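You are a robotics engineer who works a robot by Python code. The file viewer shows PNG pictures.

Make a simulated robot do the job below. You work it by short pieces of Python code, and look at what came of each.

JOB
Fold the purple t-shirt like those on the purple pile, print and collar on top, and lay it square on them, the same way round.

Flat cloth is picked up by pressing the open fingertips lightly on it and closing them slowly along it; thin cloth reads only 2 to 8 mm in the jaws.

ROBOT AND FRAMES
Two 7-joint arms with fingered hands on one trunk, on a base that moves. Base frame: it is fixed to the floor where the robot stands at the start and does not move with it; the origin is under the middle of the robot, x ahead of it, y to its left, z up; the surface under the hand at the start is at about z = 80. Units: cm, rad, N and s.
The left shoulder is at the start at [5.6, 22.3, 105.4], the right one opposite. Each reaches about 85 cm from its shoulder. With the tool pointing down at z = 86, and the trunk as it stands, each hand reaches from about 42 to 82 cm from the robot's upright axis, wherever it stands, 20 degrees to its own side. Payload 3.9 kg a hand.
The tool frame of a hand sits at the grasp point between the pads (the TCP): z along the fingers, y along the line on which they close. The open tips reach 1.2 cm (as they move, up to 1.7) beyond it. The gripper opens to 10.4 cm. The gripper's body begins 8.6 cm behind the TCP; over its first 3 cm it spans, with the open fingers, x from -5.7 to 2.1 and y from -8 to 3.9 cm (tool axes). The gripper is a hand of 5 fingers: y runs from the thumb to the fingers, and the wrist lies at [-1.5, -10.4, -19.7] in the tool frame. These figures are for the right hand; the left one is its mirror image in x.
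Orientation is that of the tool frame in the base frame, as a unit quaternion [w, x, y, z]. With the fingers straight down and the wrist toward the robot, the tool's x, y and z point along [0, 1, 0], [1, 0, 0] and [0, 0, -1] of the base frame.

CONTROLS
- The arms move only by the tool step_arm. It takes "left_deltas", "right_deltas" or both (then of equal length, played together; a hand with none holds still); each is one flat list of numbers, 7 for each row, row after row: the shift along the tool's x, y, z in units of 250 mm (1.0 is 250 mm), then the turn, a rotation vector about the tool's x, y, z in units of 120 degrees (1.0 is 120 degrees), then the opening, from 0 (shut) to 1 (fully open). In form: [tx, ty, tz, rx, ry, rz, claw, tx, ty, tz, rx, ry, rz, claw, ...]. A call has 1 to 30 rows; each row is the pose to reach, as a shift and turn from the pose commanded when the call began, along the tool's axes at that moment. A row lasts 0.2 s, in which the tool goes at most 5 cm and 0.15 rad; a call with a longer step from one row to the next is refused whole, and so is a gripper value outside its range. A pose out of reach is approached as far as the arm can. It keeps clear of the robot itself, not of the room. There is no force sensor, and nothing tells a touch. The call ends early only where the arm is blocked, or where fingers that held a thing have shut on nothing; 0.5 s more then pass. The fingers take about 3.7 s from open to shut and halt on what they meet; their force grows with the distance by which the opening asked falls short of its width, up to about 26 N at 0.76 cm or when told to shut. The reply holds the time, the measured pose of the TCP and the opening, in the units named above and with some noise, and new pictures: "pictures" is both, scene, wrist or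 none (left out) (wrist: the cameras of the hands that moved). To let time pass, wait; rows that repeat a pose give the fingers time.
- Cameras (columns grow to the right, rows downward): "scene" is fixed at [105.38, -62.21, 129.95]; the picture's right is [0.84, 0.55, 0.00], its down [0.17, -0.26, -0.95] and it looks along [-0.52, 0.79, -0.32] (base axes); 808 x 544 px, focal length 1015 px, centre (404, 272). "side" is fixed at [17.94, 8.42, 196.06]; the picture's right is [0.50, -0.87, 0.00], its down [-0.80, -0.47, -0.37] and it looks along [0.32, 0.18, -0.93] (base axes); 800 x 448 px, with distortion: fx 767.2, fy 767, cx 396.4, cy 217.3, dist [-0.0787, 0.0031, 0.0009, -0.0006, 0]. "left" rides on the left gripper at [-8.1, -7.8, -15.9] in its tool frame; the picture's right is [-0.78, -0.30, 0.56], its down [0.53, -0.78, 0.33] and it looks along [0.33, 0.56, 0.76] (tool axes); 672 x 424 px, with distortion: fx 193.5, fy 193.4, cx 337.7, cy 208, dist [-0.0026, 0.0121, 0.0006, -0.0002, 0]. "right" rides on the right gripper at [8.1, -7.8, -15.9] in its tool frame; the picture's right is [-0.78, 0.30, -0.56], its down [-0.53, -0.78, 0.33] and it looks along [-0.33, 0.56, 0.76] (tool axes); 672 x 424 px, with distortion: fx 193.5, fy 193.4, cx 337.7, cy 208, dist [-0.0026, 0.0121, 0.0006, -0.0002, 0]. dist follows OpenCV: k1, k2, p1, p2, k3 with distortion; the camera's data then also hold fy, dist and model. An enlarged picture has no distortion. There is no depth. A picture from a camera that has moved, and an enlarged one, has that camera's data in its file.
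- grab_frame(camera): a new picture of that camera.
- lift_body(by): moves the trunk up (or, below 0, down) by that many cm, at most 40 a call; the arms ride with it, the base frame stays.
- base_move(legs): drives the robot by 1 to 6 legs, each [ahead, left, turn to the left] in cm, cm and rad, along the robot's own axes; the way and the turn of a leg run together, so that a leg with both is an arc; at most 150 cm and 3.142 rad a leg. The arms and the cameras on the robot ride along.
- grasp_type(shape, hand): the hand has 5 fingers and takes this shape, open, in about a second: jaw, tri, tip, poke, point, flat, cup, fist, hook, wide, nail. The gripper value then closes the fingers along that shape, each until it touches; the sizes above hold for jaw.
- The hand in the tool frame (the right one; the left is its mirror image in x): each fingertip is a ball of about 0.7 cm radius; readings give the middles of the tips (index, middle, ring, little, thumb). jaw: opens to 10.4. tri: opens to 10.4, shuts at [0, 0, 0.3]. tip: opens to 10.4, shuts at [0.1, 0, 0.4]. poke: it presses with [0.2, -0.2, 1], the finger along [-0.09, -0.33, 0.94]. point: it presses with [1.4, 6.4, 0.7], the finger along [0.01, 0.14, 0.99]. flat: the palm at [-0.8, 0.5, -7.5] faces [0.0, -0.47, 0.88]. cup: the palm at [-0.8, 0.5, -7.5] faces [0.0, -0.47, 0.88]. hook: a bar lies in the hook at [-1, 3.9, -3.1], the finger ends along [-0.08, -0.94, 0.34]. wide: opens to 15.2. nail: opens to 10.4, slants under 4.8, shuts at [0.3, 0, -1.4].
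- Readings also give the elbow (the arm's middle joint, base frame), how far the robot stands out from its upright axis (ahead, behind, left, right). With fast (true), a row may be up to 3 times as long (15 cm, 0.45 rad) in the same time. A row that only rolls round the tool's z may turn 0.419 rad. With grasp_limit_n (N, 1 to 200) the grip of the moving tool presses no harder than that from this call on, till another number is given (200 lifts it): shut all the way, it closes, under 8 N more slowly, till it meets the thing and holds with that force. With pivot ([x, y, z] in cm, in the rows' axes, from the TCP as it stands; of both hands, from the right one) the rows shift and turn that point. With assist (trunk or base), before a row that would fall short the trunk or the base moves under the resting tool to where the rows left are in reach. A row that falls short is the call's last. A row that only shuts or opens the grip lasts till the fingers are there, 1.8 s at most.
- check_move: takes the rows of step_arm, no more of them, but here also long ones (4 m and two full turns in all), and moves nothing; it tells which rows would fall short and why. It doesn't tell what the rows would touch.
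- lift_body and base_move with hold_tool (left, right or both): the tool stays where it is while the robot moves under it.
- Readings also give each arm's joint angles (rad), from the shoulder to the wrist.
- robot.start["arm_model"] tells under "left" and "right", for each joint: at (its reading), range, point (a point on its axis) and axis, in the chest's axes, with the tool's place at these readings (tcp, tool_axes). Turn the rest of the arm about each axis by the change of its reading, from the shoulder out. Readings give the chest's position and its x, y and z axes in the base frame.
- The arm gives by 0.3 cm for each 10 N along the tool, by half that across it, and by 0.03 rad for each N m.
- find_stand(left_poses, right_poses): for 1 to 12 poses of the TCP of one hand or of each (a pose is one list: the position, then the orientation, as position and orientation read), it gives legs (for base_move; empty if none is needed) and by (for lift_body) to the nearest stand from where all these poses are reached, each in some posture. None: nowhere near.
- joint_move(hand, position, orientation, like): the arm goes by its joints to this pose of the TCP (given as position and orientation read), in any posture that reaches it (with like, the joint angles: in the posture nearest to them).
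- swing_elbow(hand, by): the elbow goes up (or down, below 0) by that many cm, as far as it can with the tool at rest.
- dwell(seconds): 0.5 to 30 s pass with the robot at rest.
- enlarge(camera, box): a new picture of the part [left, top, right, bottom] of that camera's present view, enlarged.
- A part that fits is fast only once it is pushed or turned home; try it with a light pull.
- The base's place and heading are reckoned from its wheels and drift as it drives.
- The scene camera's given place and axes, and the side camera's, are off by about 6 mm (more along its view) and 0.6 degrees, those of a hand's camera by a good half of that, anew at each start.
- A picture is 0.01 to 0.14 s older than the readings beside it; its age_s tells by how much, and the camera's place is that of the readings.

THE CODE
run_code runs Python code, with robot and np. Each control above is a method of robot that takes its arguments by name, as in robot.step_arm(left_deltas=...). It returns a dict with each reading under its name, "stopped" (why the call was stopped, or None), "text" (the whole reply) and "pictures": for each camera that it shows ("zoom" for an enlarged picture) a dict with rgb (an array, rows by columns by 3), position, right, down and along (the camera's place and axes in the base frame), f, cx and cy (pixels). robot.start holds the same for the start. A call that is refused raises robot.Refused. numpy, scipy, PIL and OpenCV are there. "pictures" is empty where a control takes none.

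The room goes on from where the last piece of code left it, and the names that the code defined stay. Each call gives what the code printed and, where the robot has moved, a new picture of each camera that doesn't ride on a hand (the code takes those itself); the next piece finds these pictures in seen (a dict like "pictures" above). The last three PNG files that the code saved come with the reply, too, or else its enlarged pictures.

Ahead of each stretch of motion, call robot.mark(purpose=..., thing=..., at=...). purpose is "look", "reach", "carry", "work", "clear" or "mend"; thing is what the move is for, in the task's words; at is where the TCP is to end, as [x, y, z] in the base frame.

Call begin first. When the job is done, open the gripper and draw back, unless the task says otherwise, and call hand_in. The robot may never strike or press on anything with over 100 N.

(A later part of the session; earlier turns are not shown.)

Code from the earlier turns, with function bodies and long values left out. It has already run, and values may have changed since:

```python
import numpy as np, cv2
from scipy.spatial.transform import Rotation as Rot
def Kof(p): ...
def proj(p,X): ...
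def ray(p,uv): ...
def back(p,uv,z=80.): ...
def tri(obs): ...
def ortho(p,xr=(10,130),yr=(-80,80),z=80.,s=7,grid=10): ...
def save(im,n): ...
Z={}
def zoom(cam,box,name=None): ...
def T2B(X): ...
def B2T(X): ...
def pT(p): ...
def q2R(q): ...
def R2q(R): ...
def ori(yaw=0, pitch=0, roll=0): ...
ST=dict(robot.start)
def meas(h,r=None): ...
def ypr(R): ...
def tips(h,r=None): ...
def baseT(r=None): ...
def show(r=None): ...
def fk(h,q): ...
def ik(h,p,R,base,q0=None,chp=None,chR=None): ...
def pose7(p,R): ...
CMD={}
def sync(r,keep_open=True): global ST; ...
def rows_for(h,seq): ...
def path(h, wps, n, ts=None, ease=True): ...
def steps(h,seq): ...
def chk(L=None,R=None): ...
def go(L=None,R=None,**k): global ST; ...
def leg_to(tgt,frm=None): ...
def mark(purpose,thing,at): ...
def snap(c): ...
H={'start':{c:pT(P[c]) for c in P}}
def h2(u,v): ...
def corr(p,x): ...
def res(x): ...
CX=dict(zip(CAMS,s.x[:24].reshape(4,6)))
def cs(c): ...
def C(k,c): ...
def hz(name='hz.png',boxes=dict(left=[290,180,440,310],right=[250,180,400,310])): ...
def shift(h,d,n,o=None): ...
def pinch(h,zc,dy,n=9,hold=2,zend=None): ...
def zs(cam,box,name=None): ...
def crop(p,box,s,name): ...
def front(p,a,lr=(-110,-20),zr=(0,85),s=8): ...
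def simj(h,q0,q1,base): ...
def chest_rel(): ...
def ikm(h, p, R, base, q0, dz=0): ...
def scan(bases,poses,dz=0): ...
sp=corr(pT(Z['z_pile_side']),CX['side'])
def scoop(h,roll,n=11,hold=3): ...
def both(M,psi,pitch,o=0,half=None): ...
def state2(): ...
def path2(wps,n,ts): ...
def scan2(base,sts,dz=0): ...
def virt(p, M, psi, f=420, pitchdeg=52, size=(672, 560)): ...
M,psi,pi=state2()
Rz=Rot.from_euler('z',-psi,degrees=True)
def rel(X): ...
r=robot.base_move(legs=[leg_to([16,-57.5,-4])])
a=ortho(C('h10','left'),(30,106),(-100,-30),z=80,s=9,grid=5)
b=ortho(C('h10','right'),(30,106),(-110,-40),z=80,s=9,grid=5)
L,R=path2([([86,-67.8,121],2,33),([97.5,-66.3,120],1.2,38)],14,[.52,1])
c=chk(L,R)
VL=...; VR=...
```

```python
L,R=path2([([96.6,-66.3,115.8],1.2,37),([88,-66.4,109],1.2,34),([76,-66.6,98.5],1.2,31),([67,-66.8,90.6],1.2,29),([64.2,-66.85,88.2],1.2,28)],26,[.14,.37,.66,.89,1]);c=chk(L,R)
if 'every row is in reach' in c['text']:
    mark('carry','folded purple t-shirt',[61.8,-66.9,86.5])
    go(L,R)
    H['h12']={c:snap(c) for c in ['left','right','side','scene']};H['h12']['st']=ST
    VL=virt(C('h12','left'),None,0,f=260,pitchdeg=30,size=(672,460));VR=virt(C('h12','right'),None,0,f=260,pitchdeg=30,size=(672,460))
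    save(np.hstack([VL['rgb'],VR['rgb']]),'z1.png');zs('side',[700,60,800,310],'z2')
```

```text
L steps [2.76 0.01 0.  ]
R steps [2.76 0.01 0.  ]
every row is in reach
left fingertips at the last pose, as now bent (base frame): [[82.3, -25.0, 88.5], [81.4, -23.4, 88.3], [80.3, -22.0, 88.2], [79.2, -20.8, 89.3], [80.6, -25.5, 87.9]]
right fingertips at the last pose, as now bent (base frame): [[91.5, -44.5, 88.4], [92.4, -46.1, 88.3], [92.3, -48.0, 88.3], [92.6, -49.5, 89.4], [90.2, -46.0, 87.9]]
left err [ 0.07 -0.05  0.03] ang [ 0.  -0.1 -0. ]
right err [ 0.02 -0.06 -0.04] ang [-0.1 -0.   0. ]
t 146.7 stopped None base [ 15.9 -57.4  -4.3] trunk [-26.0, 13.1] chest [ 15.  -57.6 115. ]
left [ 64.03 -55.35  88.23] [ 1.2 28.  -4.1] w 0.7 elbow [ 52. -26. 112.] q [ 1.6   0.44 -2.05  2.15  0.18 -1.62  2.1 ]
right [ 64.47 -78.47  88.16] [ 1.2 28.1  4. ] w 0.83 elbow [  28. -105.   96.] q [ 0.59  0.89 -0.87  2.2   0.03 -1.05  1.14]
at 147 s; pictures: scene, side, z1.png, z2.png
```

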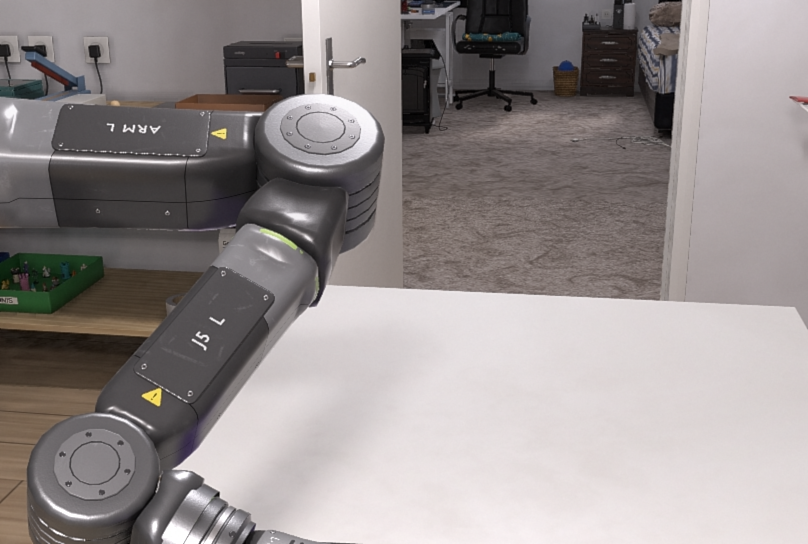

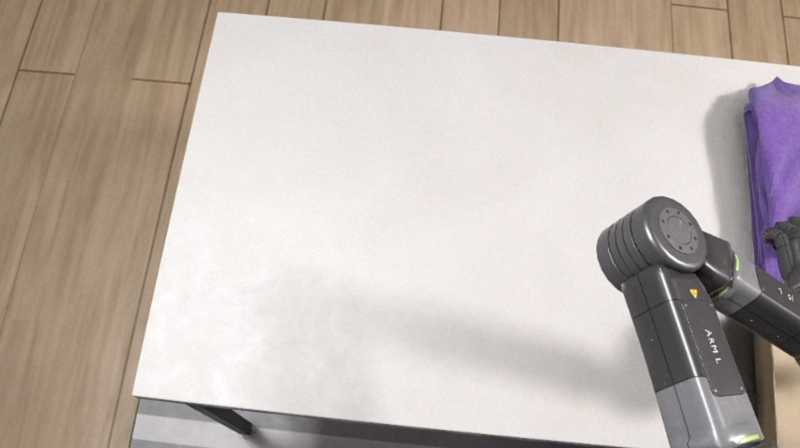

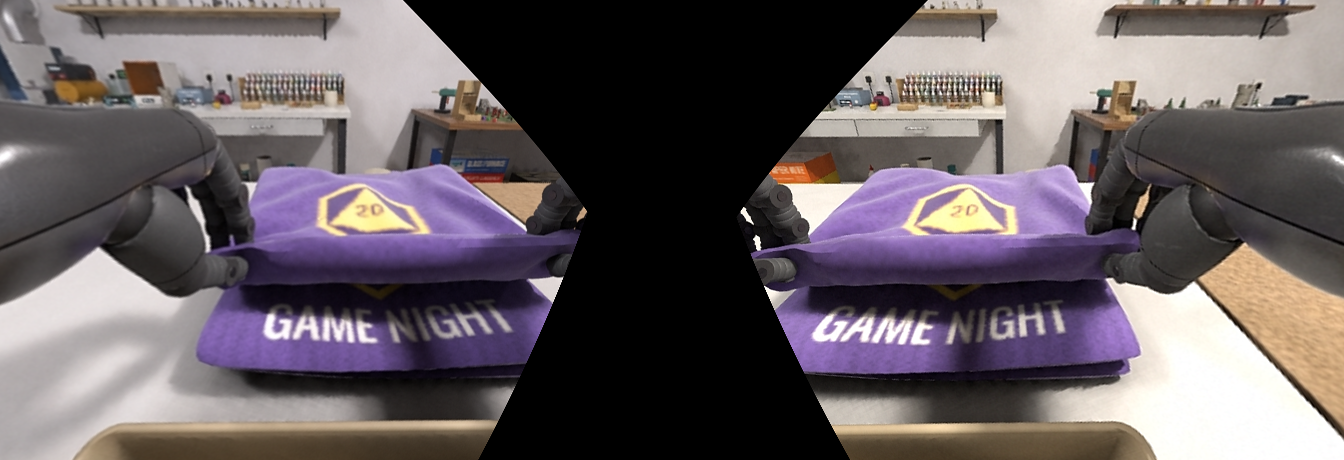

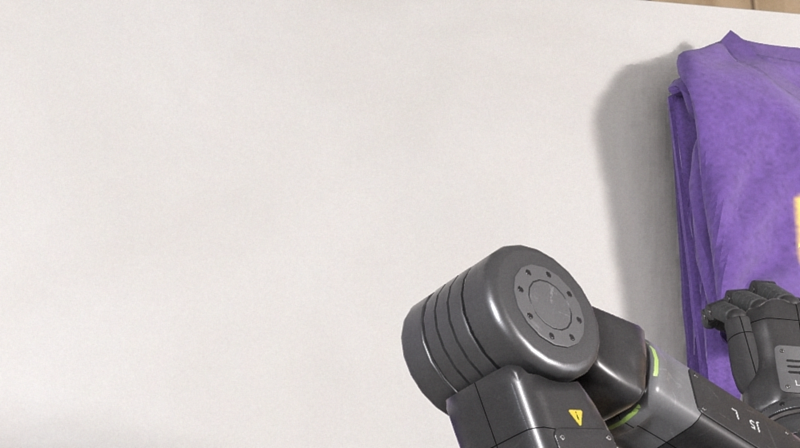

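```python
a=zs('left',[330,20,672,300]);b=zs('right',[0,20,342,300])
def vz(h,box,f=420,pd=30,size=(700,520)): return virt(zs(h,box),None,0,f=f,pitchdeg=pd,size=size)
sd=Z['z2']
im=[ortho(C('h12','left'),(52,100),(-88,-46),z=83.0,s=15,grid=2),ortho(C('h12','right'),(52,100),(-88,-46),z=83.0,s=15,grid=2)]
save(np.hstack(im),'o.png')
im=[ortho(sd,(56,102),(-66,-44),z=85.3,s=16,grid=2),ortho(sp,(56,102),(-66,-44),z=83.0,s=16,grid=2)]
save(np.hstack(im),'z1.png')
for n,o in {'hex top':[(VL,(361,184)),(VR,(968-672,184))],'hexL':[(VL,(321,199)),(VR,(916-672,199))],'shL':[(VL,(262,168)),(VR,(878-672,169))],'shR':[(VL,(449,166)),(VR,(1068-672,166))],'pile G':[(VL,(268,335)),(VR,(816-672,335))],'pile T':[(VL,(499,302)),(VR,(1061-672,302))]}.items():
    print(n,tri(o))
```

```text
hex top (array([ 81.73507947, -66.10522532,  87.38869532]), [array([-0. ,  0.1]), array([-0. , -0.1])])
hexL (array([ 76.01853061, -61.18239404,  87.73227869]), [array([0. , 0.1]), array([-0. , -0.1])])
shL (array([ 88.39712486, -51.56250343,  87.43831661]), [array([0.1, 0.7]), array([-0.1, -0.7])])
shR (array([ 90.06597343, -80.73058158,  87.33860484]), [array([-0. ,  0.2]), array([ 0. , -0.2])])
pile G (array([ 61.3754351 , -58.12954664,  83.8813451 ]), [array([ 0.1, -0.8]), array([-0.2,  0.8])])
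pile T (array([ 63.83221816, -75.28664661,  84.50949829]), [array([-0.1, -0.5]), array([0. , 0.5])])
at 147 s; pictures: o.png, z1.png
```

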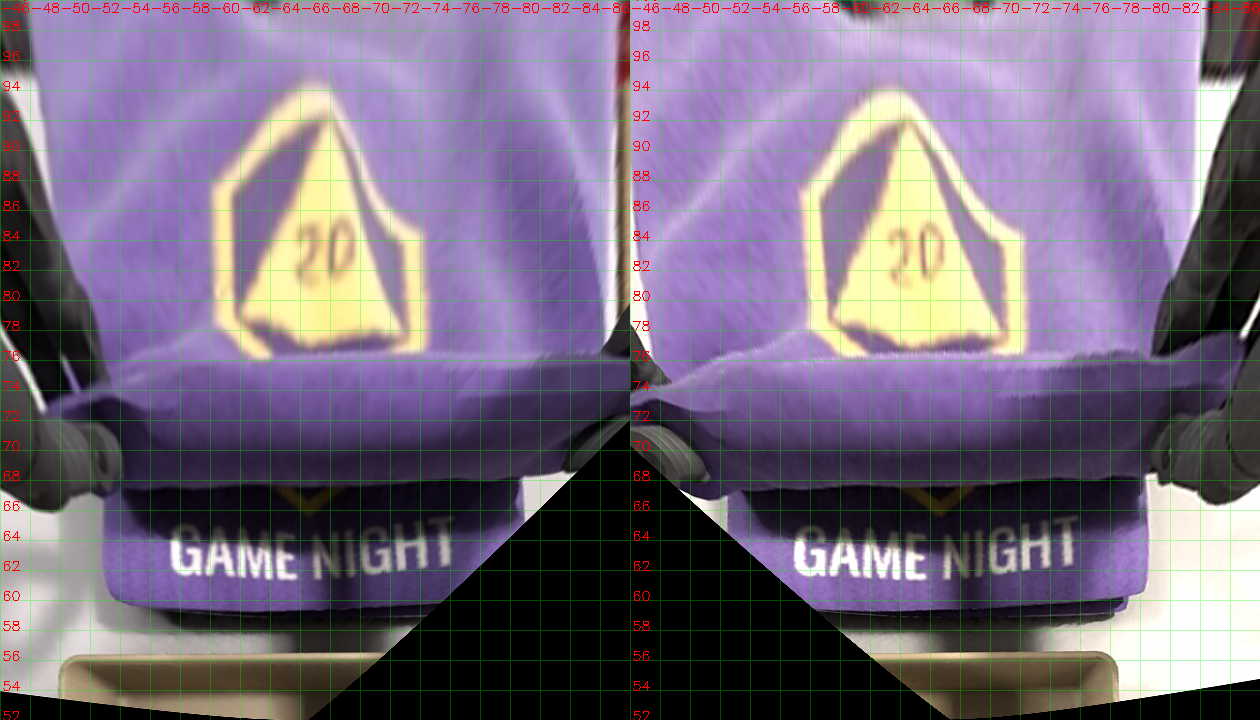

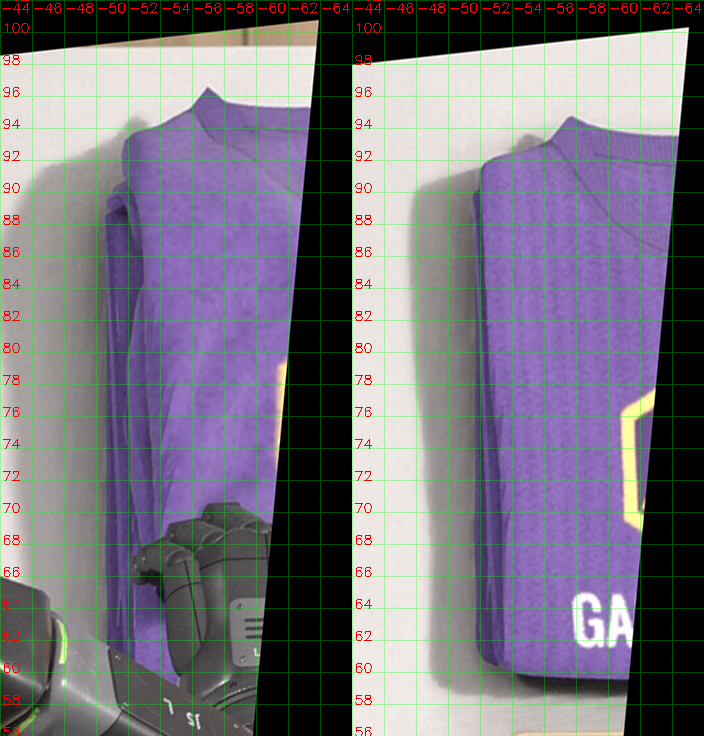

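```python
L,R=path2([([62.4,-66.85,86.7],1.2,31),([61.5,-66.85,85.6],1.2,33)],7,[.6,1]);c=chk(L,R)
if 'every row is in reach' in c['text']:
    mark('carry','folded purple t-shirt',[61.5,-66.85,85.6])
    go(L,R)
    H['h13']={c:snap(c) for c in ['left','right','side','scene']};H['h13']['st']=ST
    VL=virt(C('h13','left'),None,0,f=260,pitchdeg=30,size=(672,460));VR=virt(C('h13','right'),None,0,f=260,pitchdeg=30,size=(672,460))
    save(np.hstack([VL['rgb'],VR['rgb']]),'z1.png');sd=zs('side',[700,60,800,310])
    im=[ortho(sd,(56,102),(-66,-44),z=85.6,s=16,grid=2),ortho(sp,(56,102),(-66,-44),z=83.0,s=16,grid=2)]
    save(np.hstack(im),'z2.png');hz('z3.png')
```

```text
L steps [0.68 0.02 0.  ]
R steps [0.68 0.02 0.  ]
every row is in reach
left fingertips at the last pose, as now bent (base frame): [[79.8, -26.1, 86.0], [78.9, -24.5, 85.8], [77.8, -23.1, 85.7], [76.7, -21.9, 86.7], [78.2, -26.6, 85.2]]
right fingertips at the last pose, as now bent (base frame): [[89.0, -45.6, 86.0], [89.9, -47.2, 85.9], [89.9, -49.1, 85.8], [90.1, -50.6, 86.8], [87.8, -47.1, 85.3]]
left err [ 0.06 -0.08  0.15] ang [-0.2 -0.2 -0.1]
right err [-0.   -0.01  0.07] ang [ 0.1 -0.2 -0. ]
t 148.9 stopped None base [ 15.9 -57.4  -4.1] trunk [-26.0, 13.1] chest [ 14.9 -57.6 115.2]
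left [ 61.32 -55.37  85.75] [ 1.3 33.2 -4.2] w 0.7 elbow [ 52. -27. 109.] q [ 1.5   0.37 -2.15  2.17 -0.   -1.77  2.18]
right [ 61.74 -78.41  85.67] [ 1.2 32.9  3.8] w 0.81 elbow [  24. -105.   95.] q [ 0.4   0.91 -0.86  2.24 -0.24 -0.96  1.26]
at 150 s; pictures: scene, side, z1.png, z2.png, z3.png
```

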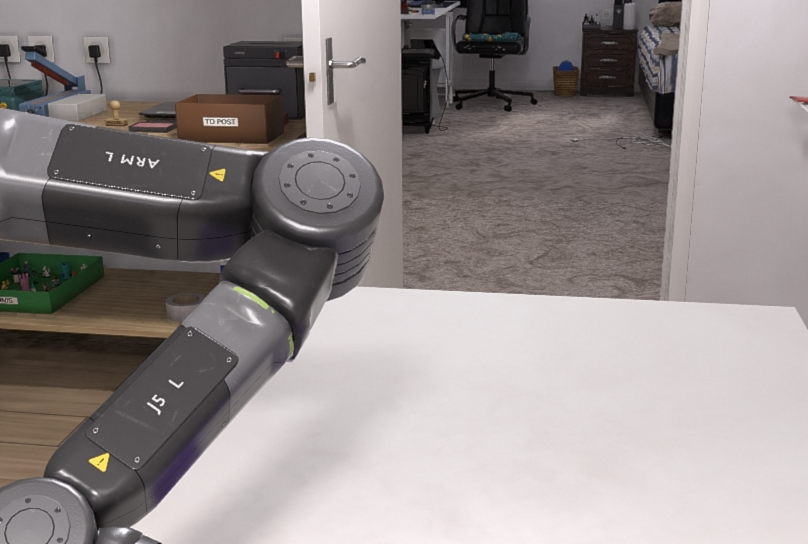

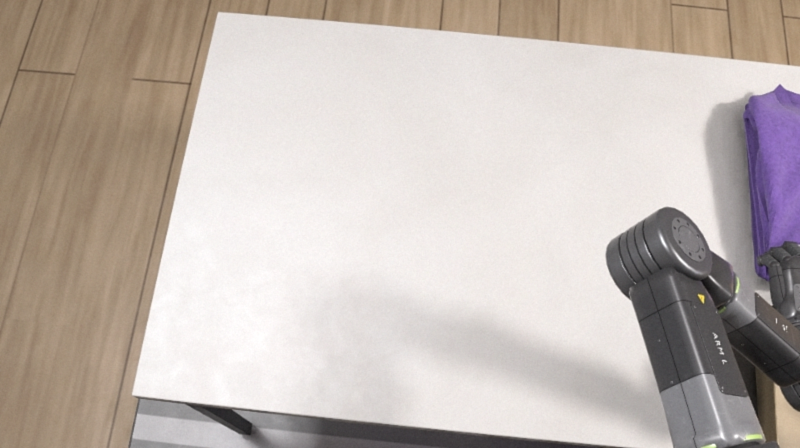

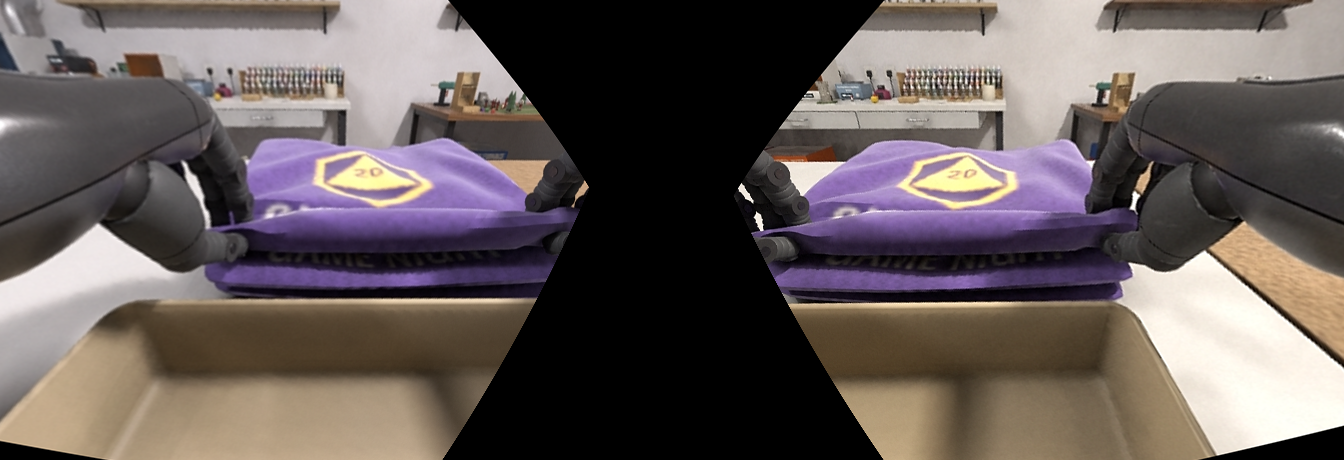

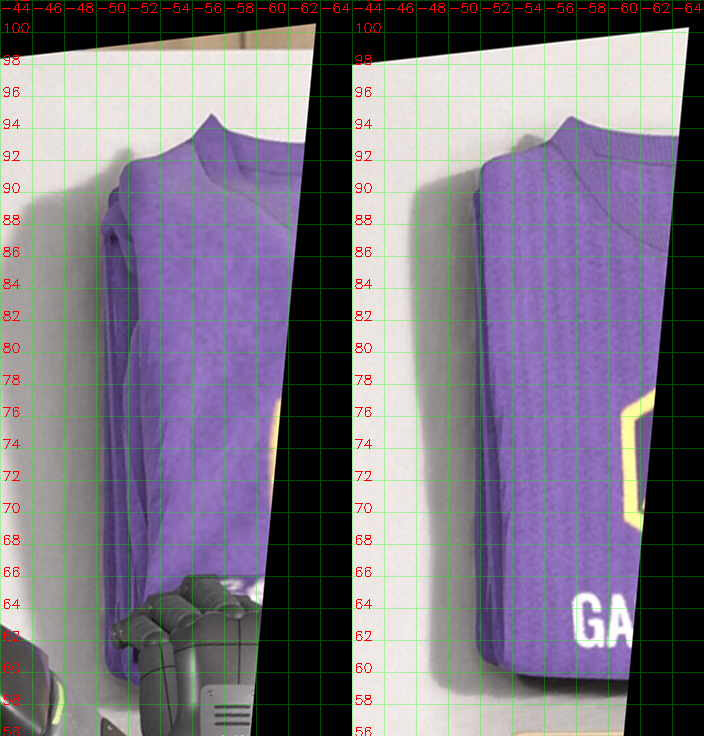

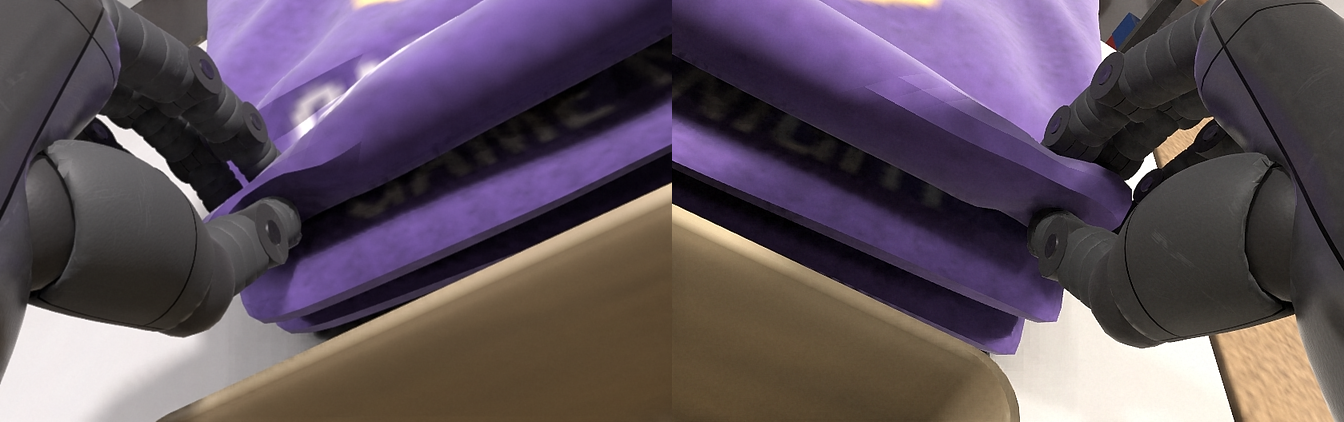

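```python
lp,rp=CMD['left'][0],CMD['right'][0]
L=path('left',[(lp+[-.3,0,.55],(1.2,32,-4),1.8),(lp+[-.6,0,1.1],(1.2,31,-4),3.2),(lp+[-1.6,.3,5],(1.2,26,-4),4.6),(lp+[-1,4,19],(0,8,0),7.5)],18,ts=[.2,.36,.58,1])
R=path('right',[(rp+[-.3,0,.55],(1.2,32,4),1.8),(rp+[-.6,0,1.1],(1.2,31,4),3.2),(rp+[-1.6,-.3,5],(1.2,26,4),4.6),(rp+[-1,-4,19],(0,8,0),7.5)],18,ts=[.2,.36,.58,1])
c=chk(L,R)
if 'every row is in reach' in c['text']:
    mark('clear','folded purple t-shirt',R[-1][0])
    go(L,R)
    H['h14']={c:snap(c) for c in ['left','right','side','scene']};H['h14']['st']=ST
    VL=virt(C('h14','left'),None,0,f=420,pitchdeg=55,size=(672,560));VR=virt(C('h14','right'),None,0,f=420,pitchdeg=55,size=(672,560))
    save(np.hstack([VL['rgb'],VR['rgb']]),'z1.png');sd=zs('side',[700,60,800,310],'z3')
    im=[ortho(C('h14','left'),(52,100),(-88,-46),z=85.6,s=15,grid=2),ortho(C('h14','right'),(52,100),(-88,-46),z=85.6,s=15,grid=2)]
    save(np.hstack(im),'o.png')
```

```text
L steps [2.1  0.05 0.58]
R steps [2.1  0.05 0.58]
every row is in reach
left fingertips at the last pose, as now bent (base frame): [[77.3, -22.8, 104.4], [76.5, -21.2, 104.4], [75.3, -19.9, 104.6], [74.6, -18.5, 105.9], [75.4, -23.3, 104.4]]
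right fingertips at the last pose, as now bent (base frame): [[89.8, -49.7, 104.3], [90.6, -51.3, 104.3], [90.5, -53.2, 104.7], [91.1, -54.5, 105.9], [88.3, -51.2, 104.4]]
left err [-0.02 -0.05 -0.07] ang [-0.   0.1 -0.1]
right err [-0.02 -0.04  0.  ] ang [-0.2 -0.1 -0.2]
t 157.6 stopped None base [ 15.9 -57.4  -4.3] trunk [-26.0, 13.1] chest [ 15.  -57.6 115.1]
left [ 60.23 -51.34 104.53] [0.1 8.  0. ] w 7.64 elbow [ 48. -19. 123.] q [ 1.95  0.64 -1.61  2.24  1.07 -1.61  1.66]
right [ 60.72 -82.45 104.6 ] [ 0.2  8.2 -0.2] w 7.67 elbow [  35. -106.  106.] q [ 1.15  0.89 -0.68  2.23  0.92 -1.71  0.88]
at 158 s; pictures: scene, side, z1.png, z3.png, o.png
```

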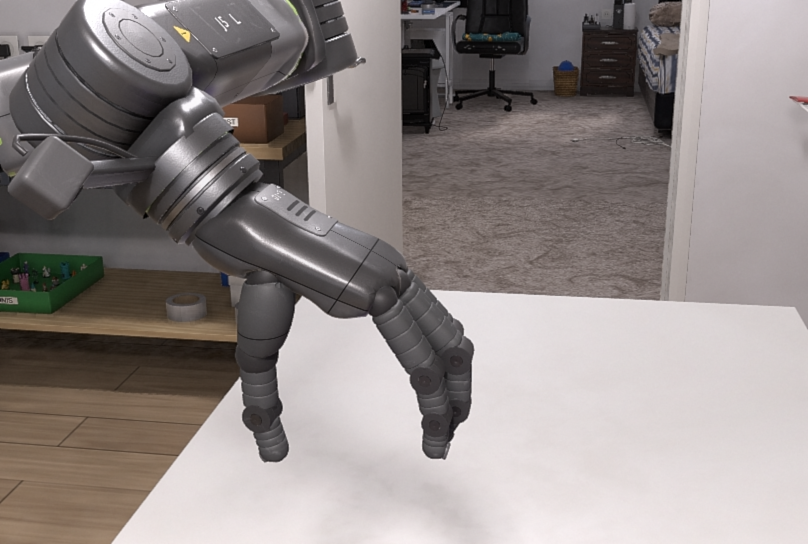

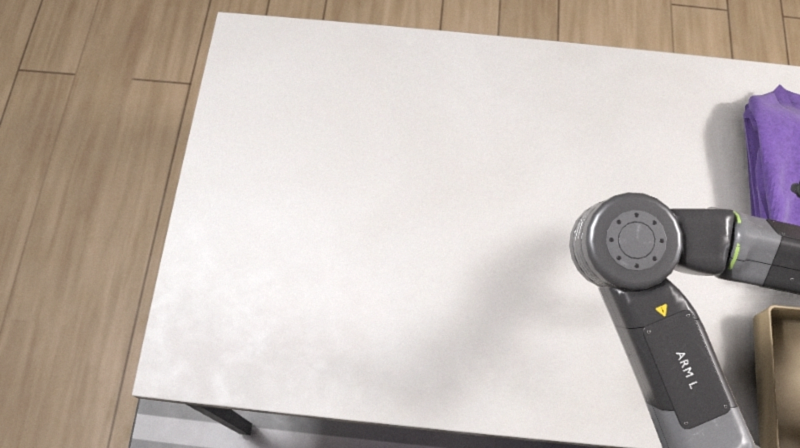

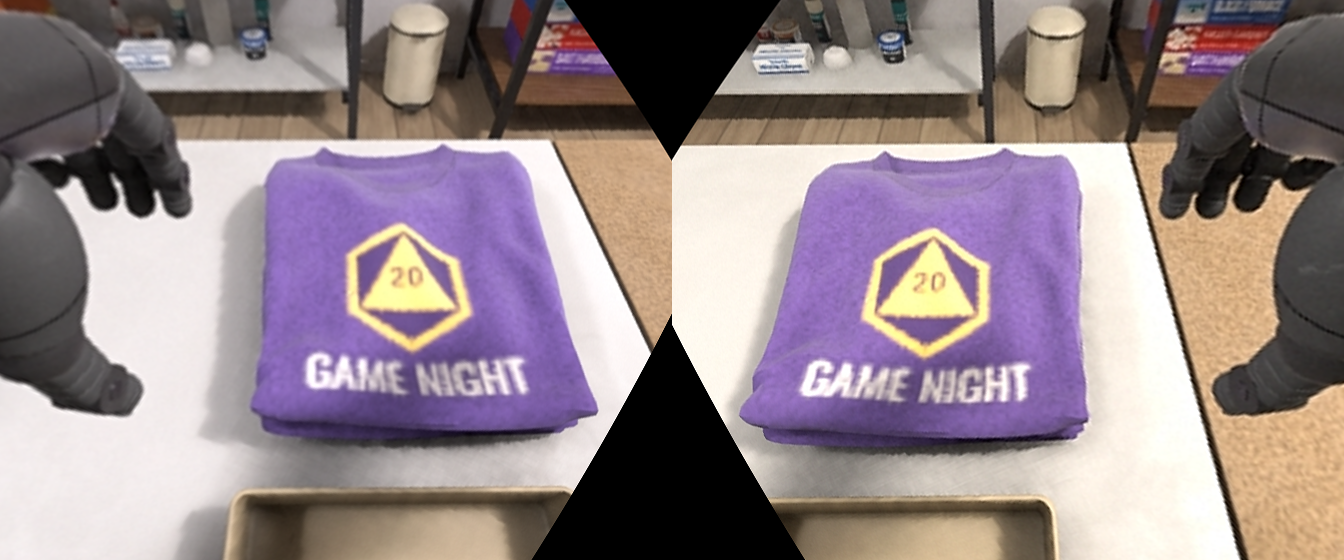

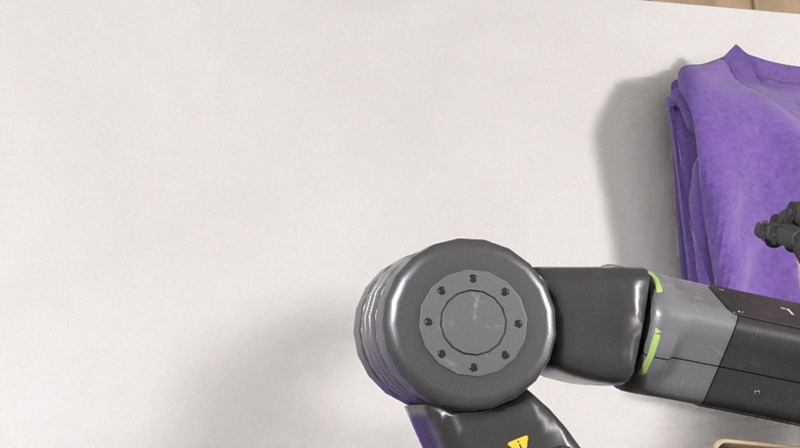

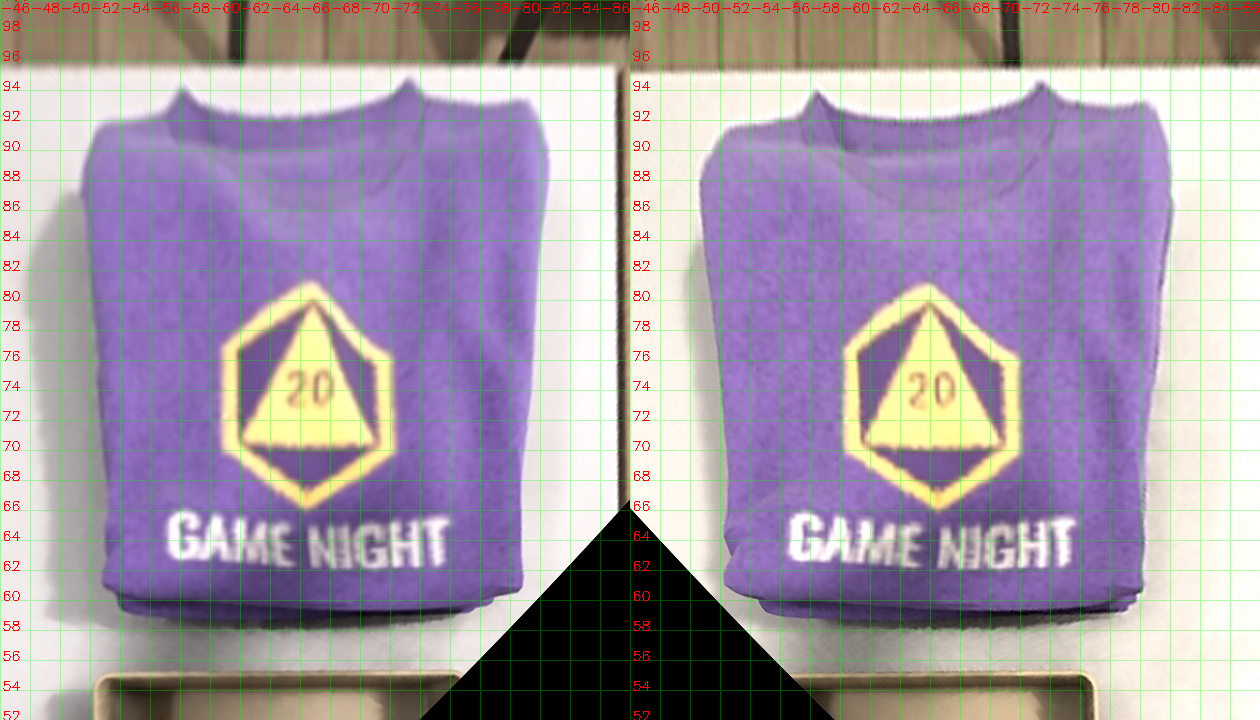

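```python
a=zs('left',[400,20,672,300]);b=zs('right',[0,20,272,300])
def ortL(u,v,right=False):
    return np.array([100-v/15,-46-(u-(630 if right else 0))/15,85.6])
pairs={'tipL':((183,88),(817,92)),'tipR':((409,80),(1041,83)),'shL':((98,126),(727,130)),'shR':((528,101),(1153,103)),'hexTop':((311,282),(928,284)),'hexBot':((307,508),(938,508)),'hexL':((222,346),(844,348)),'hexR':((392,356),(1020,356)),'cornerL':((103,582),(725,583)),'cornerR':((522,588),(1142,589))}
for n,(l,r) in pairs.items():
    cl,cr=C('h14','left'),C('h14','right')
    X,e=tri([(cl,proj(cl,ortL(*l))[0]),(cr,proj(cr,ortL(*r,True))[0])]);print(n,X.round(1),e)
va=virt(a,None,0,f=640,pitchdeg=55,size=(672,560));vb=virt(b,None,0,f=640,pitchdeg=55,size=(672,560))
save(np.hstack([va['rgb'],vb['rgb']]),'z1.png')
s0=corr(H['start']['side'],CX['side']);s1=cs('side')
save(np.hstack([cv2.resize(s[ 'rgb'][70:350,700:800],None,fx=3,fy=3,interpolation=cv2.INTER_CUBIC) for s in (s0,s1)]),'z2.png')
```

```text
tipL [ 94.7 -58.2  85. ] [array([0.2, 0.3]), array([ 0.2, -0.3])]
tipR [ 95.1 -73.4  85.2] [array([0.1, 0.2]), array([ 0.1, -0.2])]
shL [ 91.1 -52.6  85.9] [array([0.2, 0.2]), array([ 0.2, -0.3])]
shR [ 92.3 -80.7  86.3] [array([0.1, 0.1]), array([ 0.1, -0.1])]
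hexTop [ 79.4 -66.3  87.6] [array([0.1, 0.1]), array([ 0.1, -0.1])]
hexBot [ 66.2 -66.5  85.4] [array([-0.,  0.]), array([ 0., -0.])]
hexL [ 75.9 -60.8  86.8] [array([0.1, 0.2]), array([ 0.2, -0.2])]
hexR [ 76.  -72.   85.9] [array([-0., -0.]), array([0., 0.])]
cornerL [ 60.8 -53.1  86.8] [array([0.1, 0.1]), array([ 0.3, -0.1])]
cornerR [ 60.3 -79.9  87.1] [array([0.2, 0.1]), array([ 0.1, -0.1])]
at 158 s; pictures: z1.png, z2.png
```

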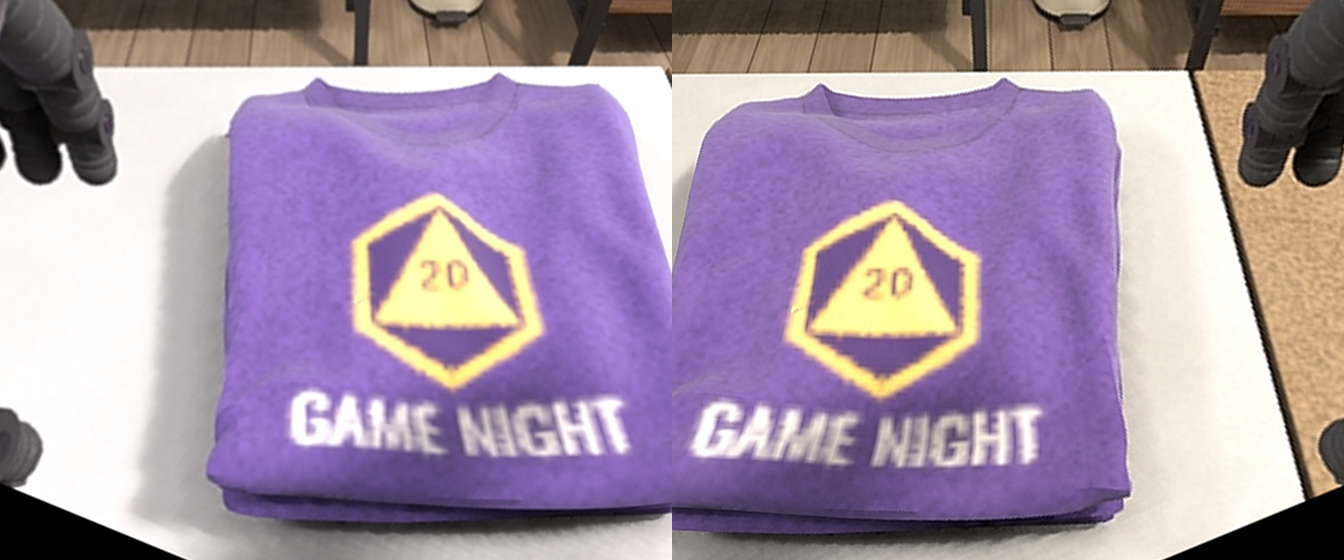

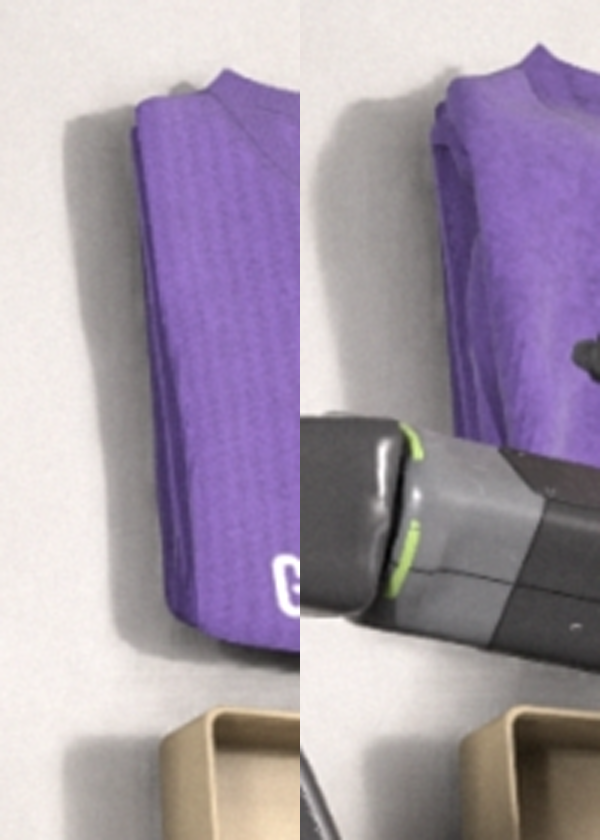

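Request:
hand_in()

```text
Handed in.
```

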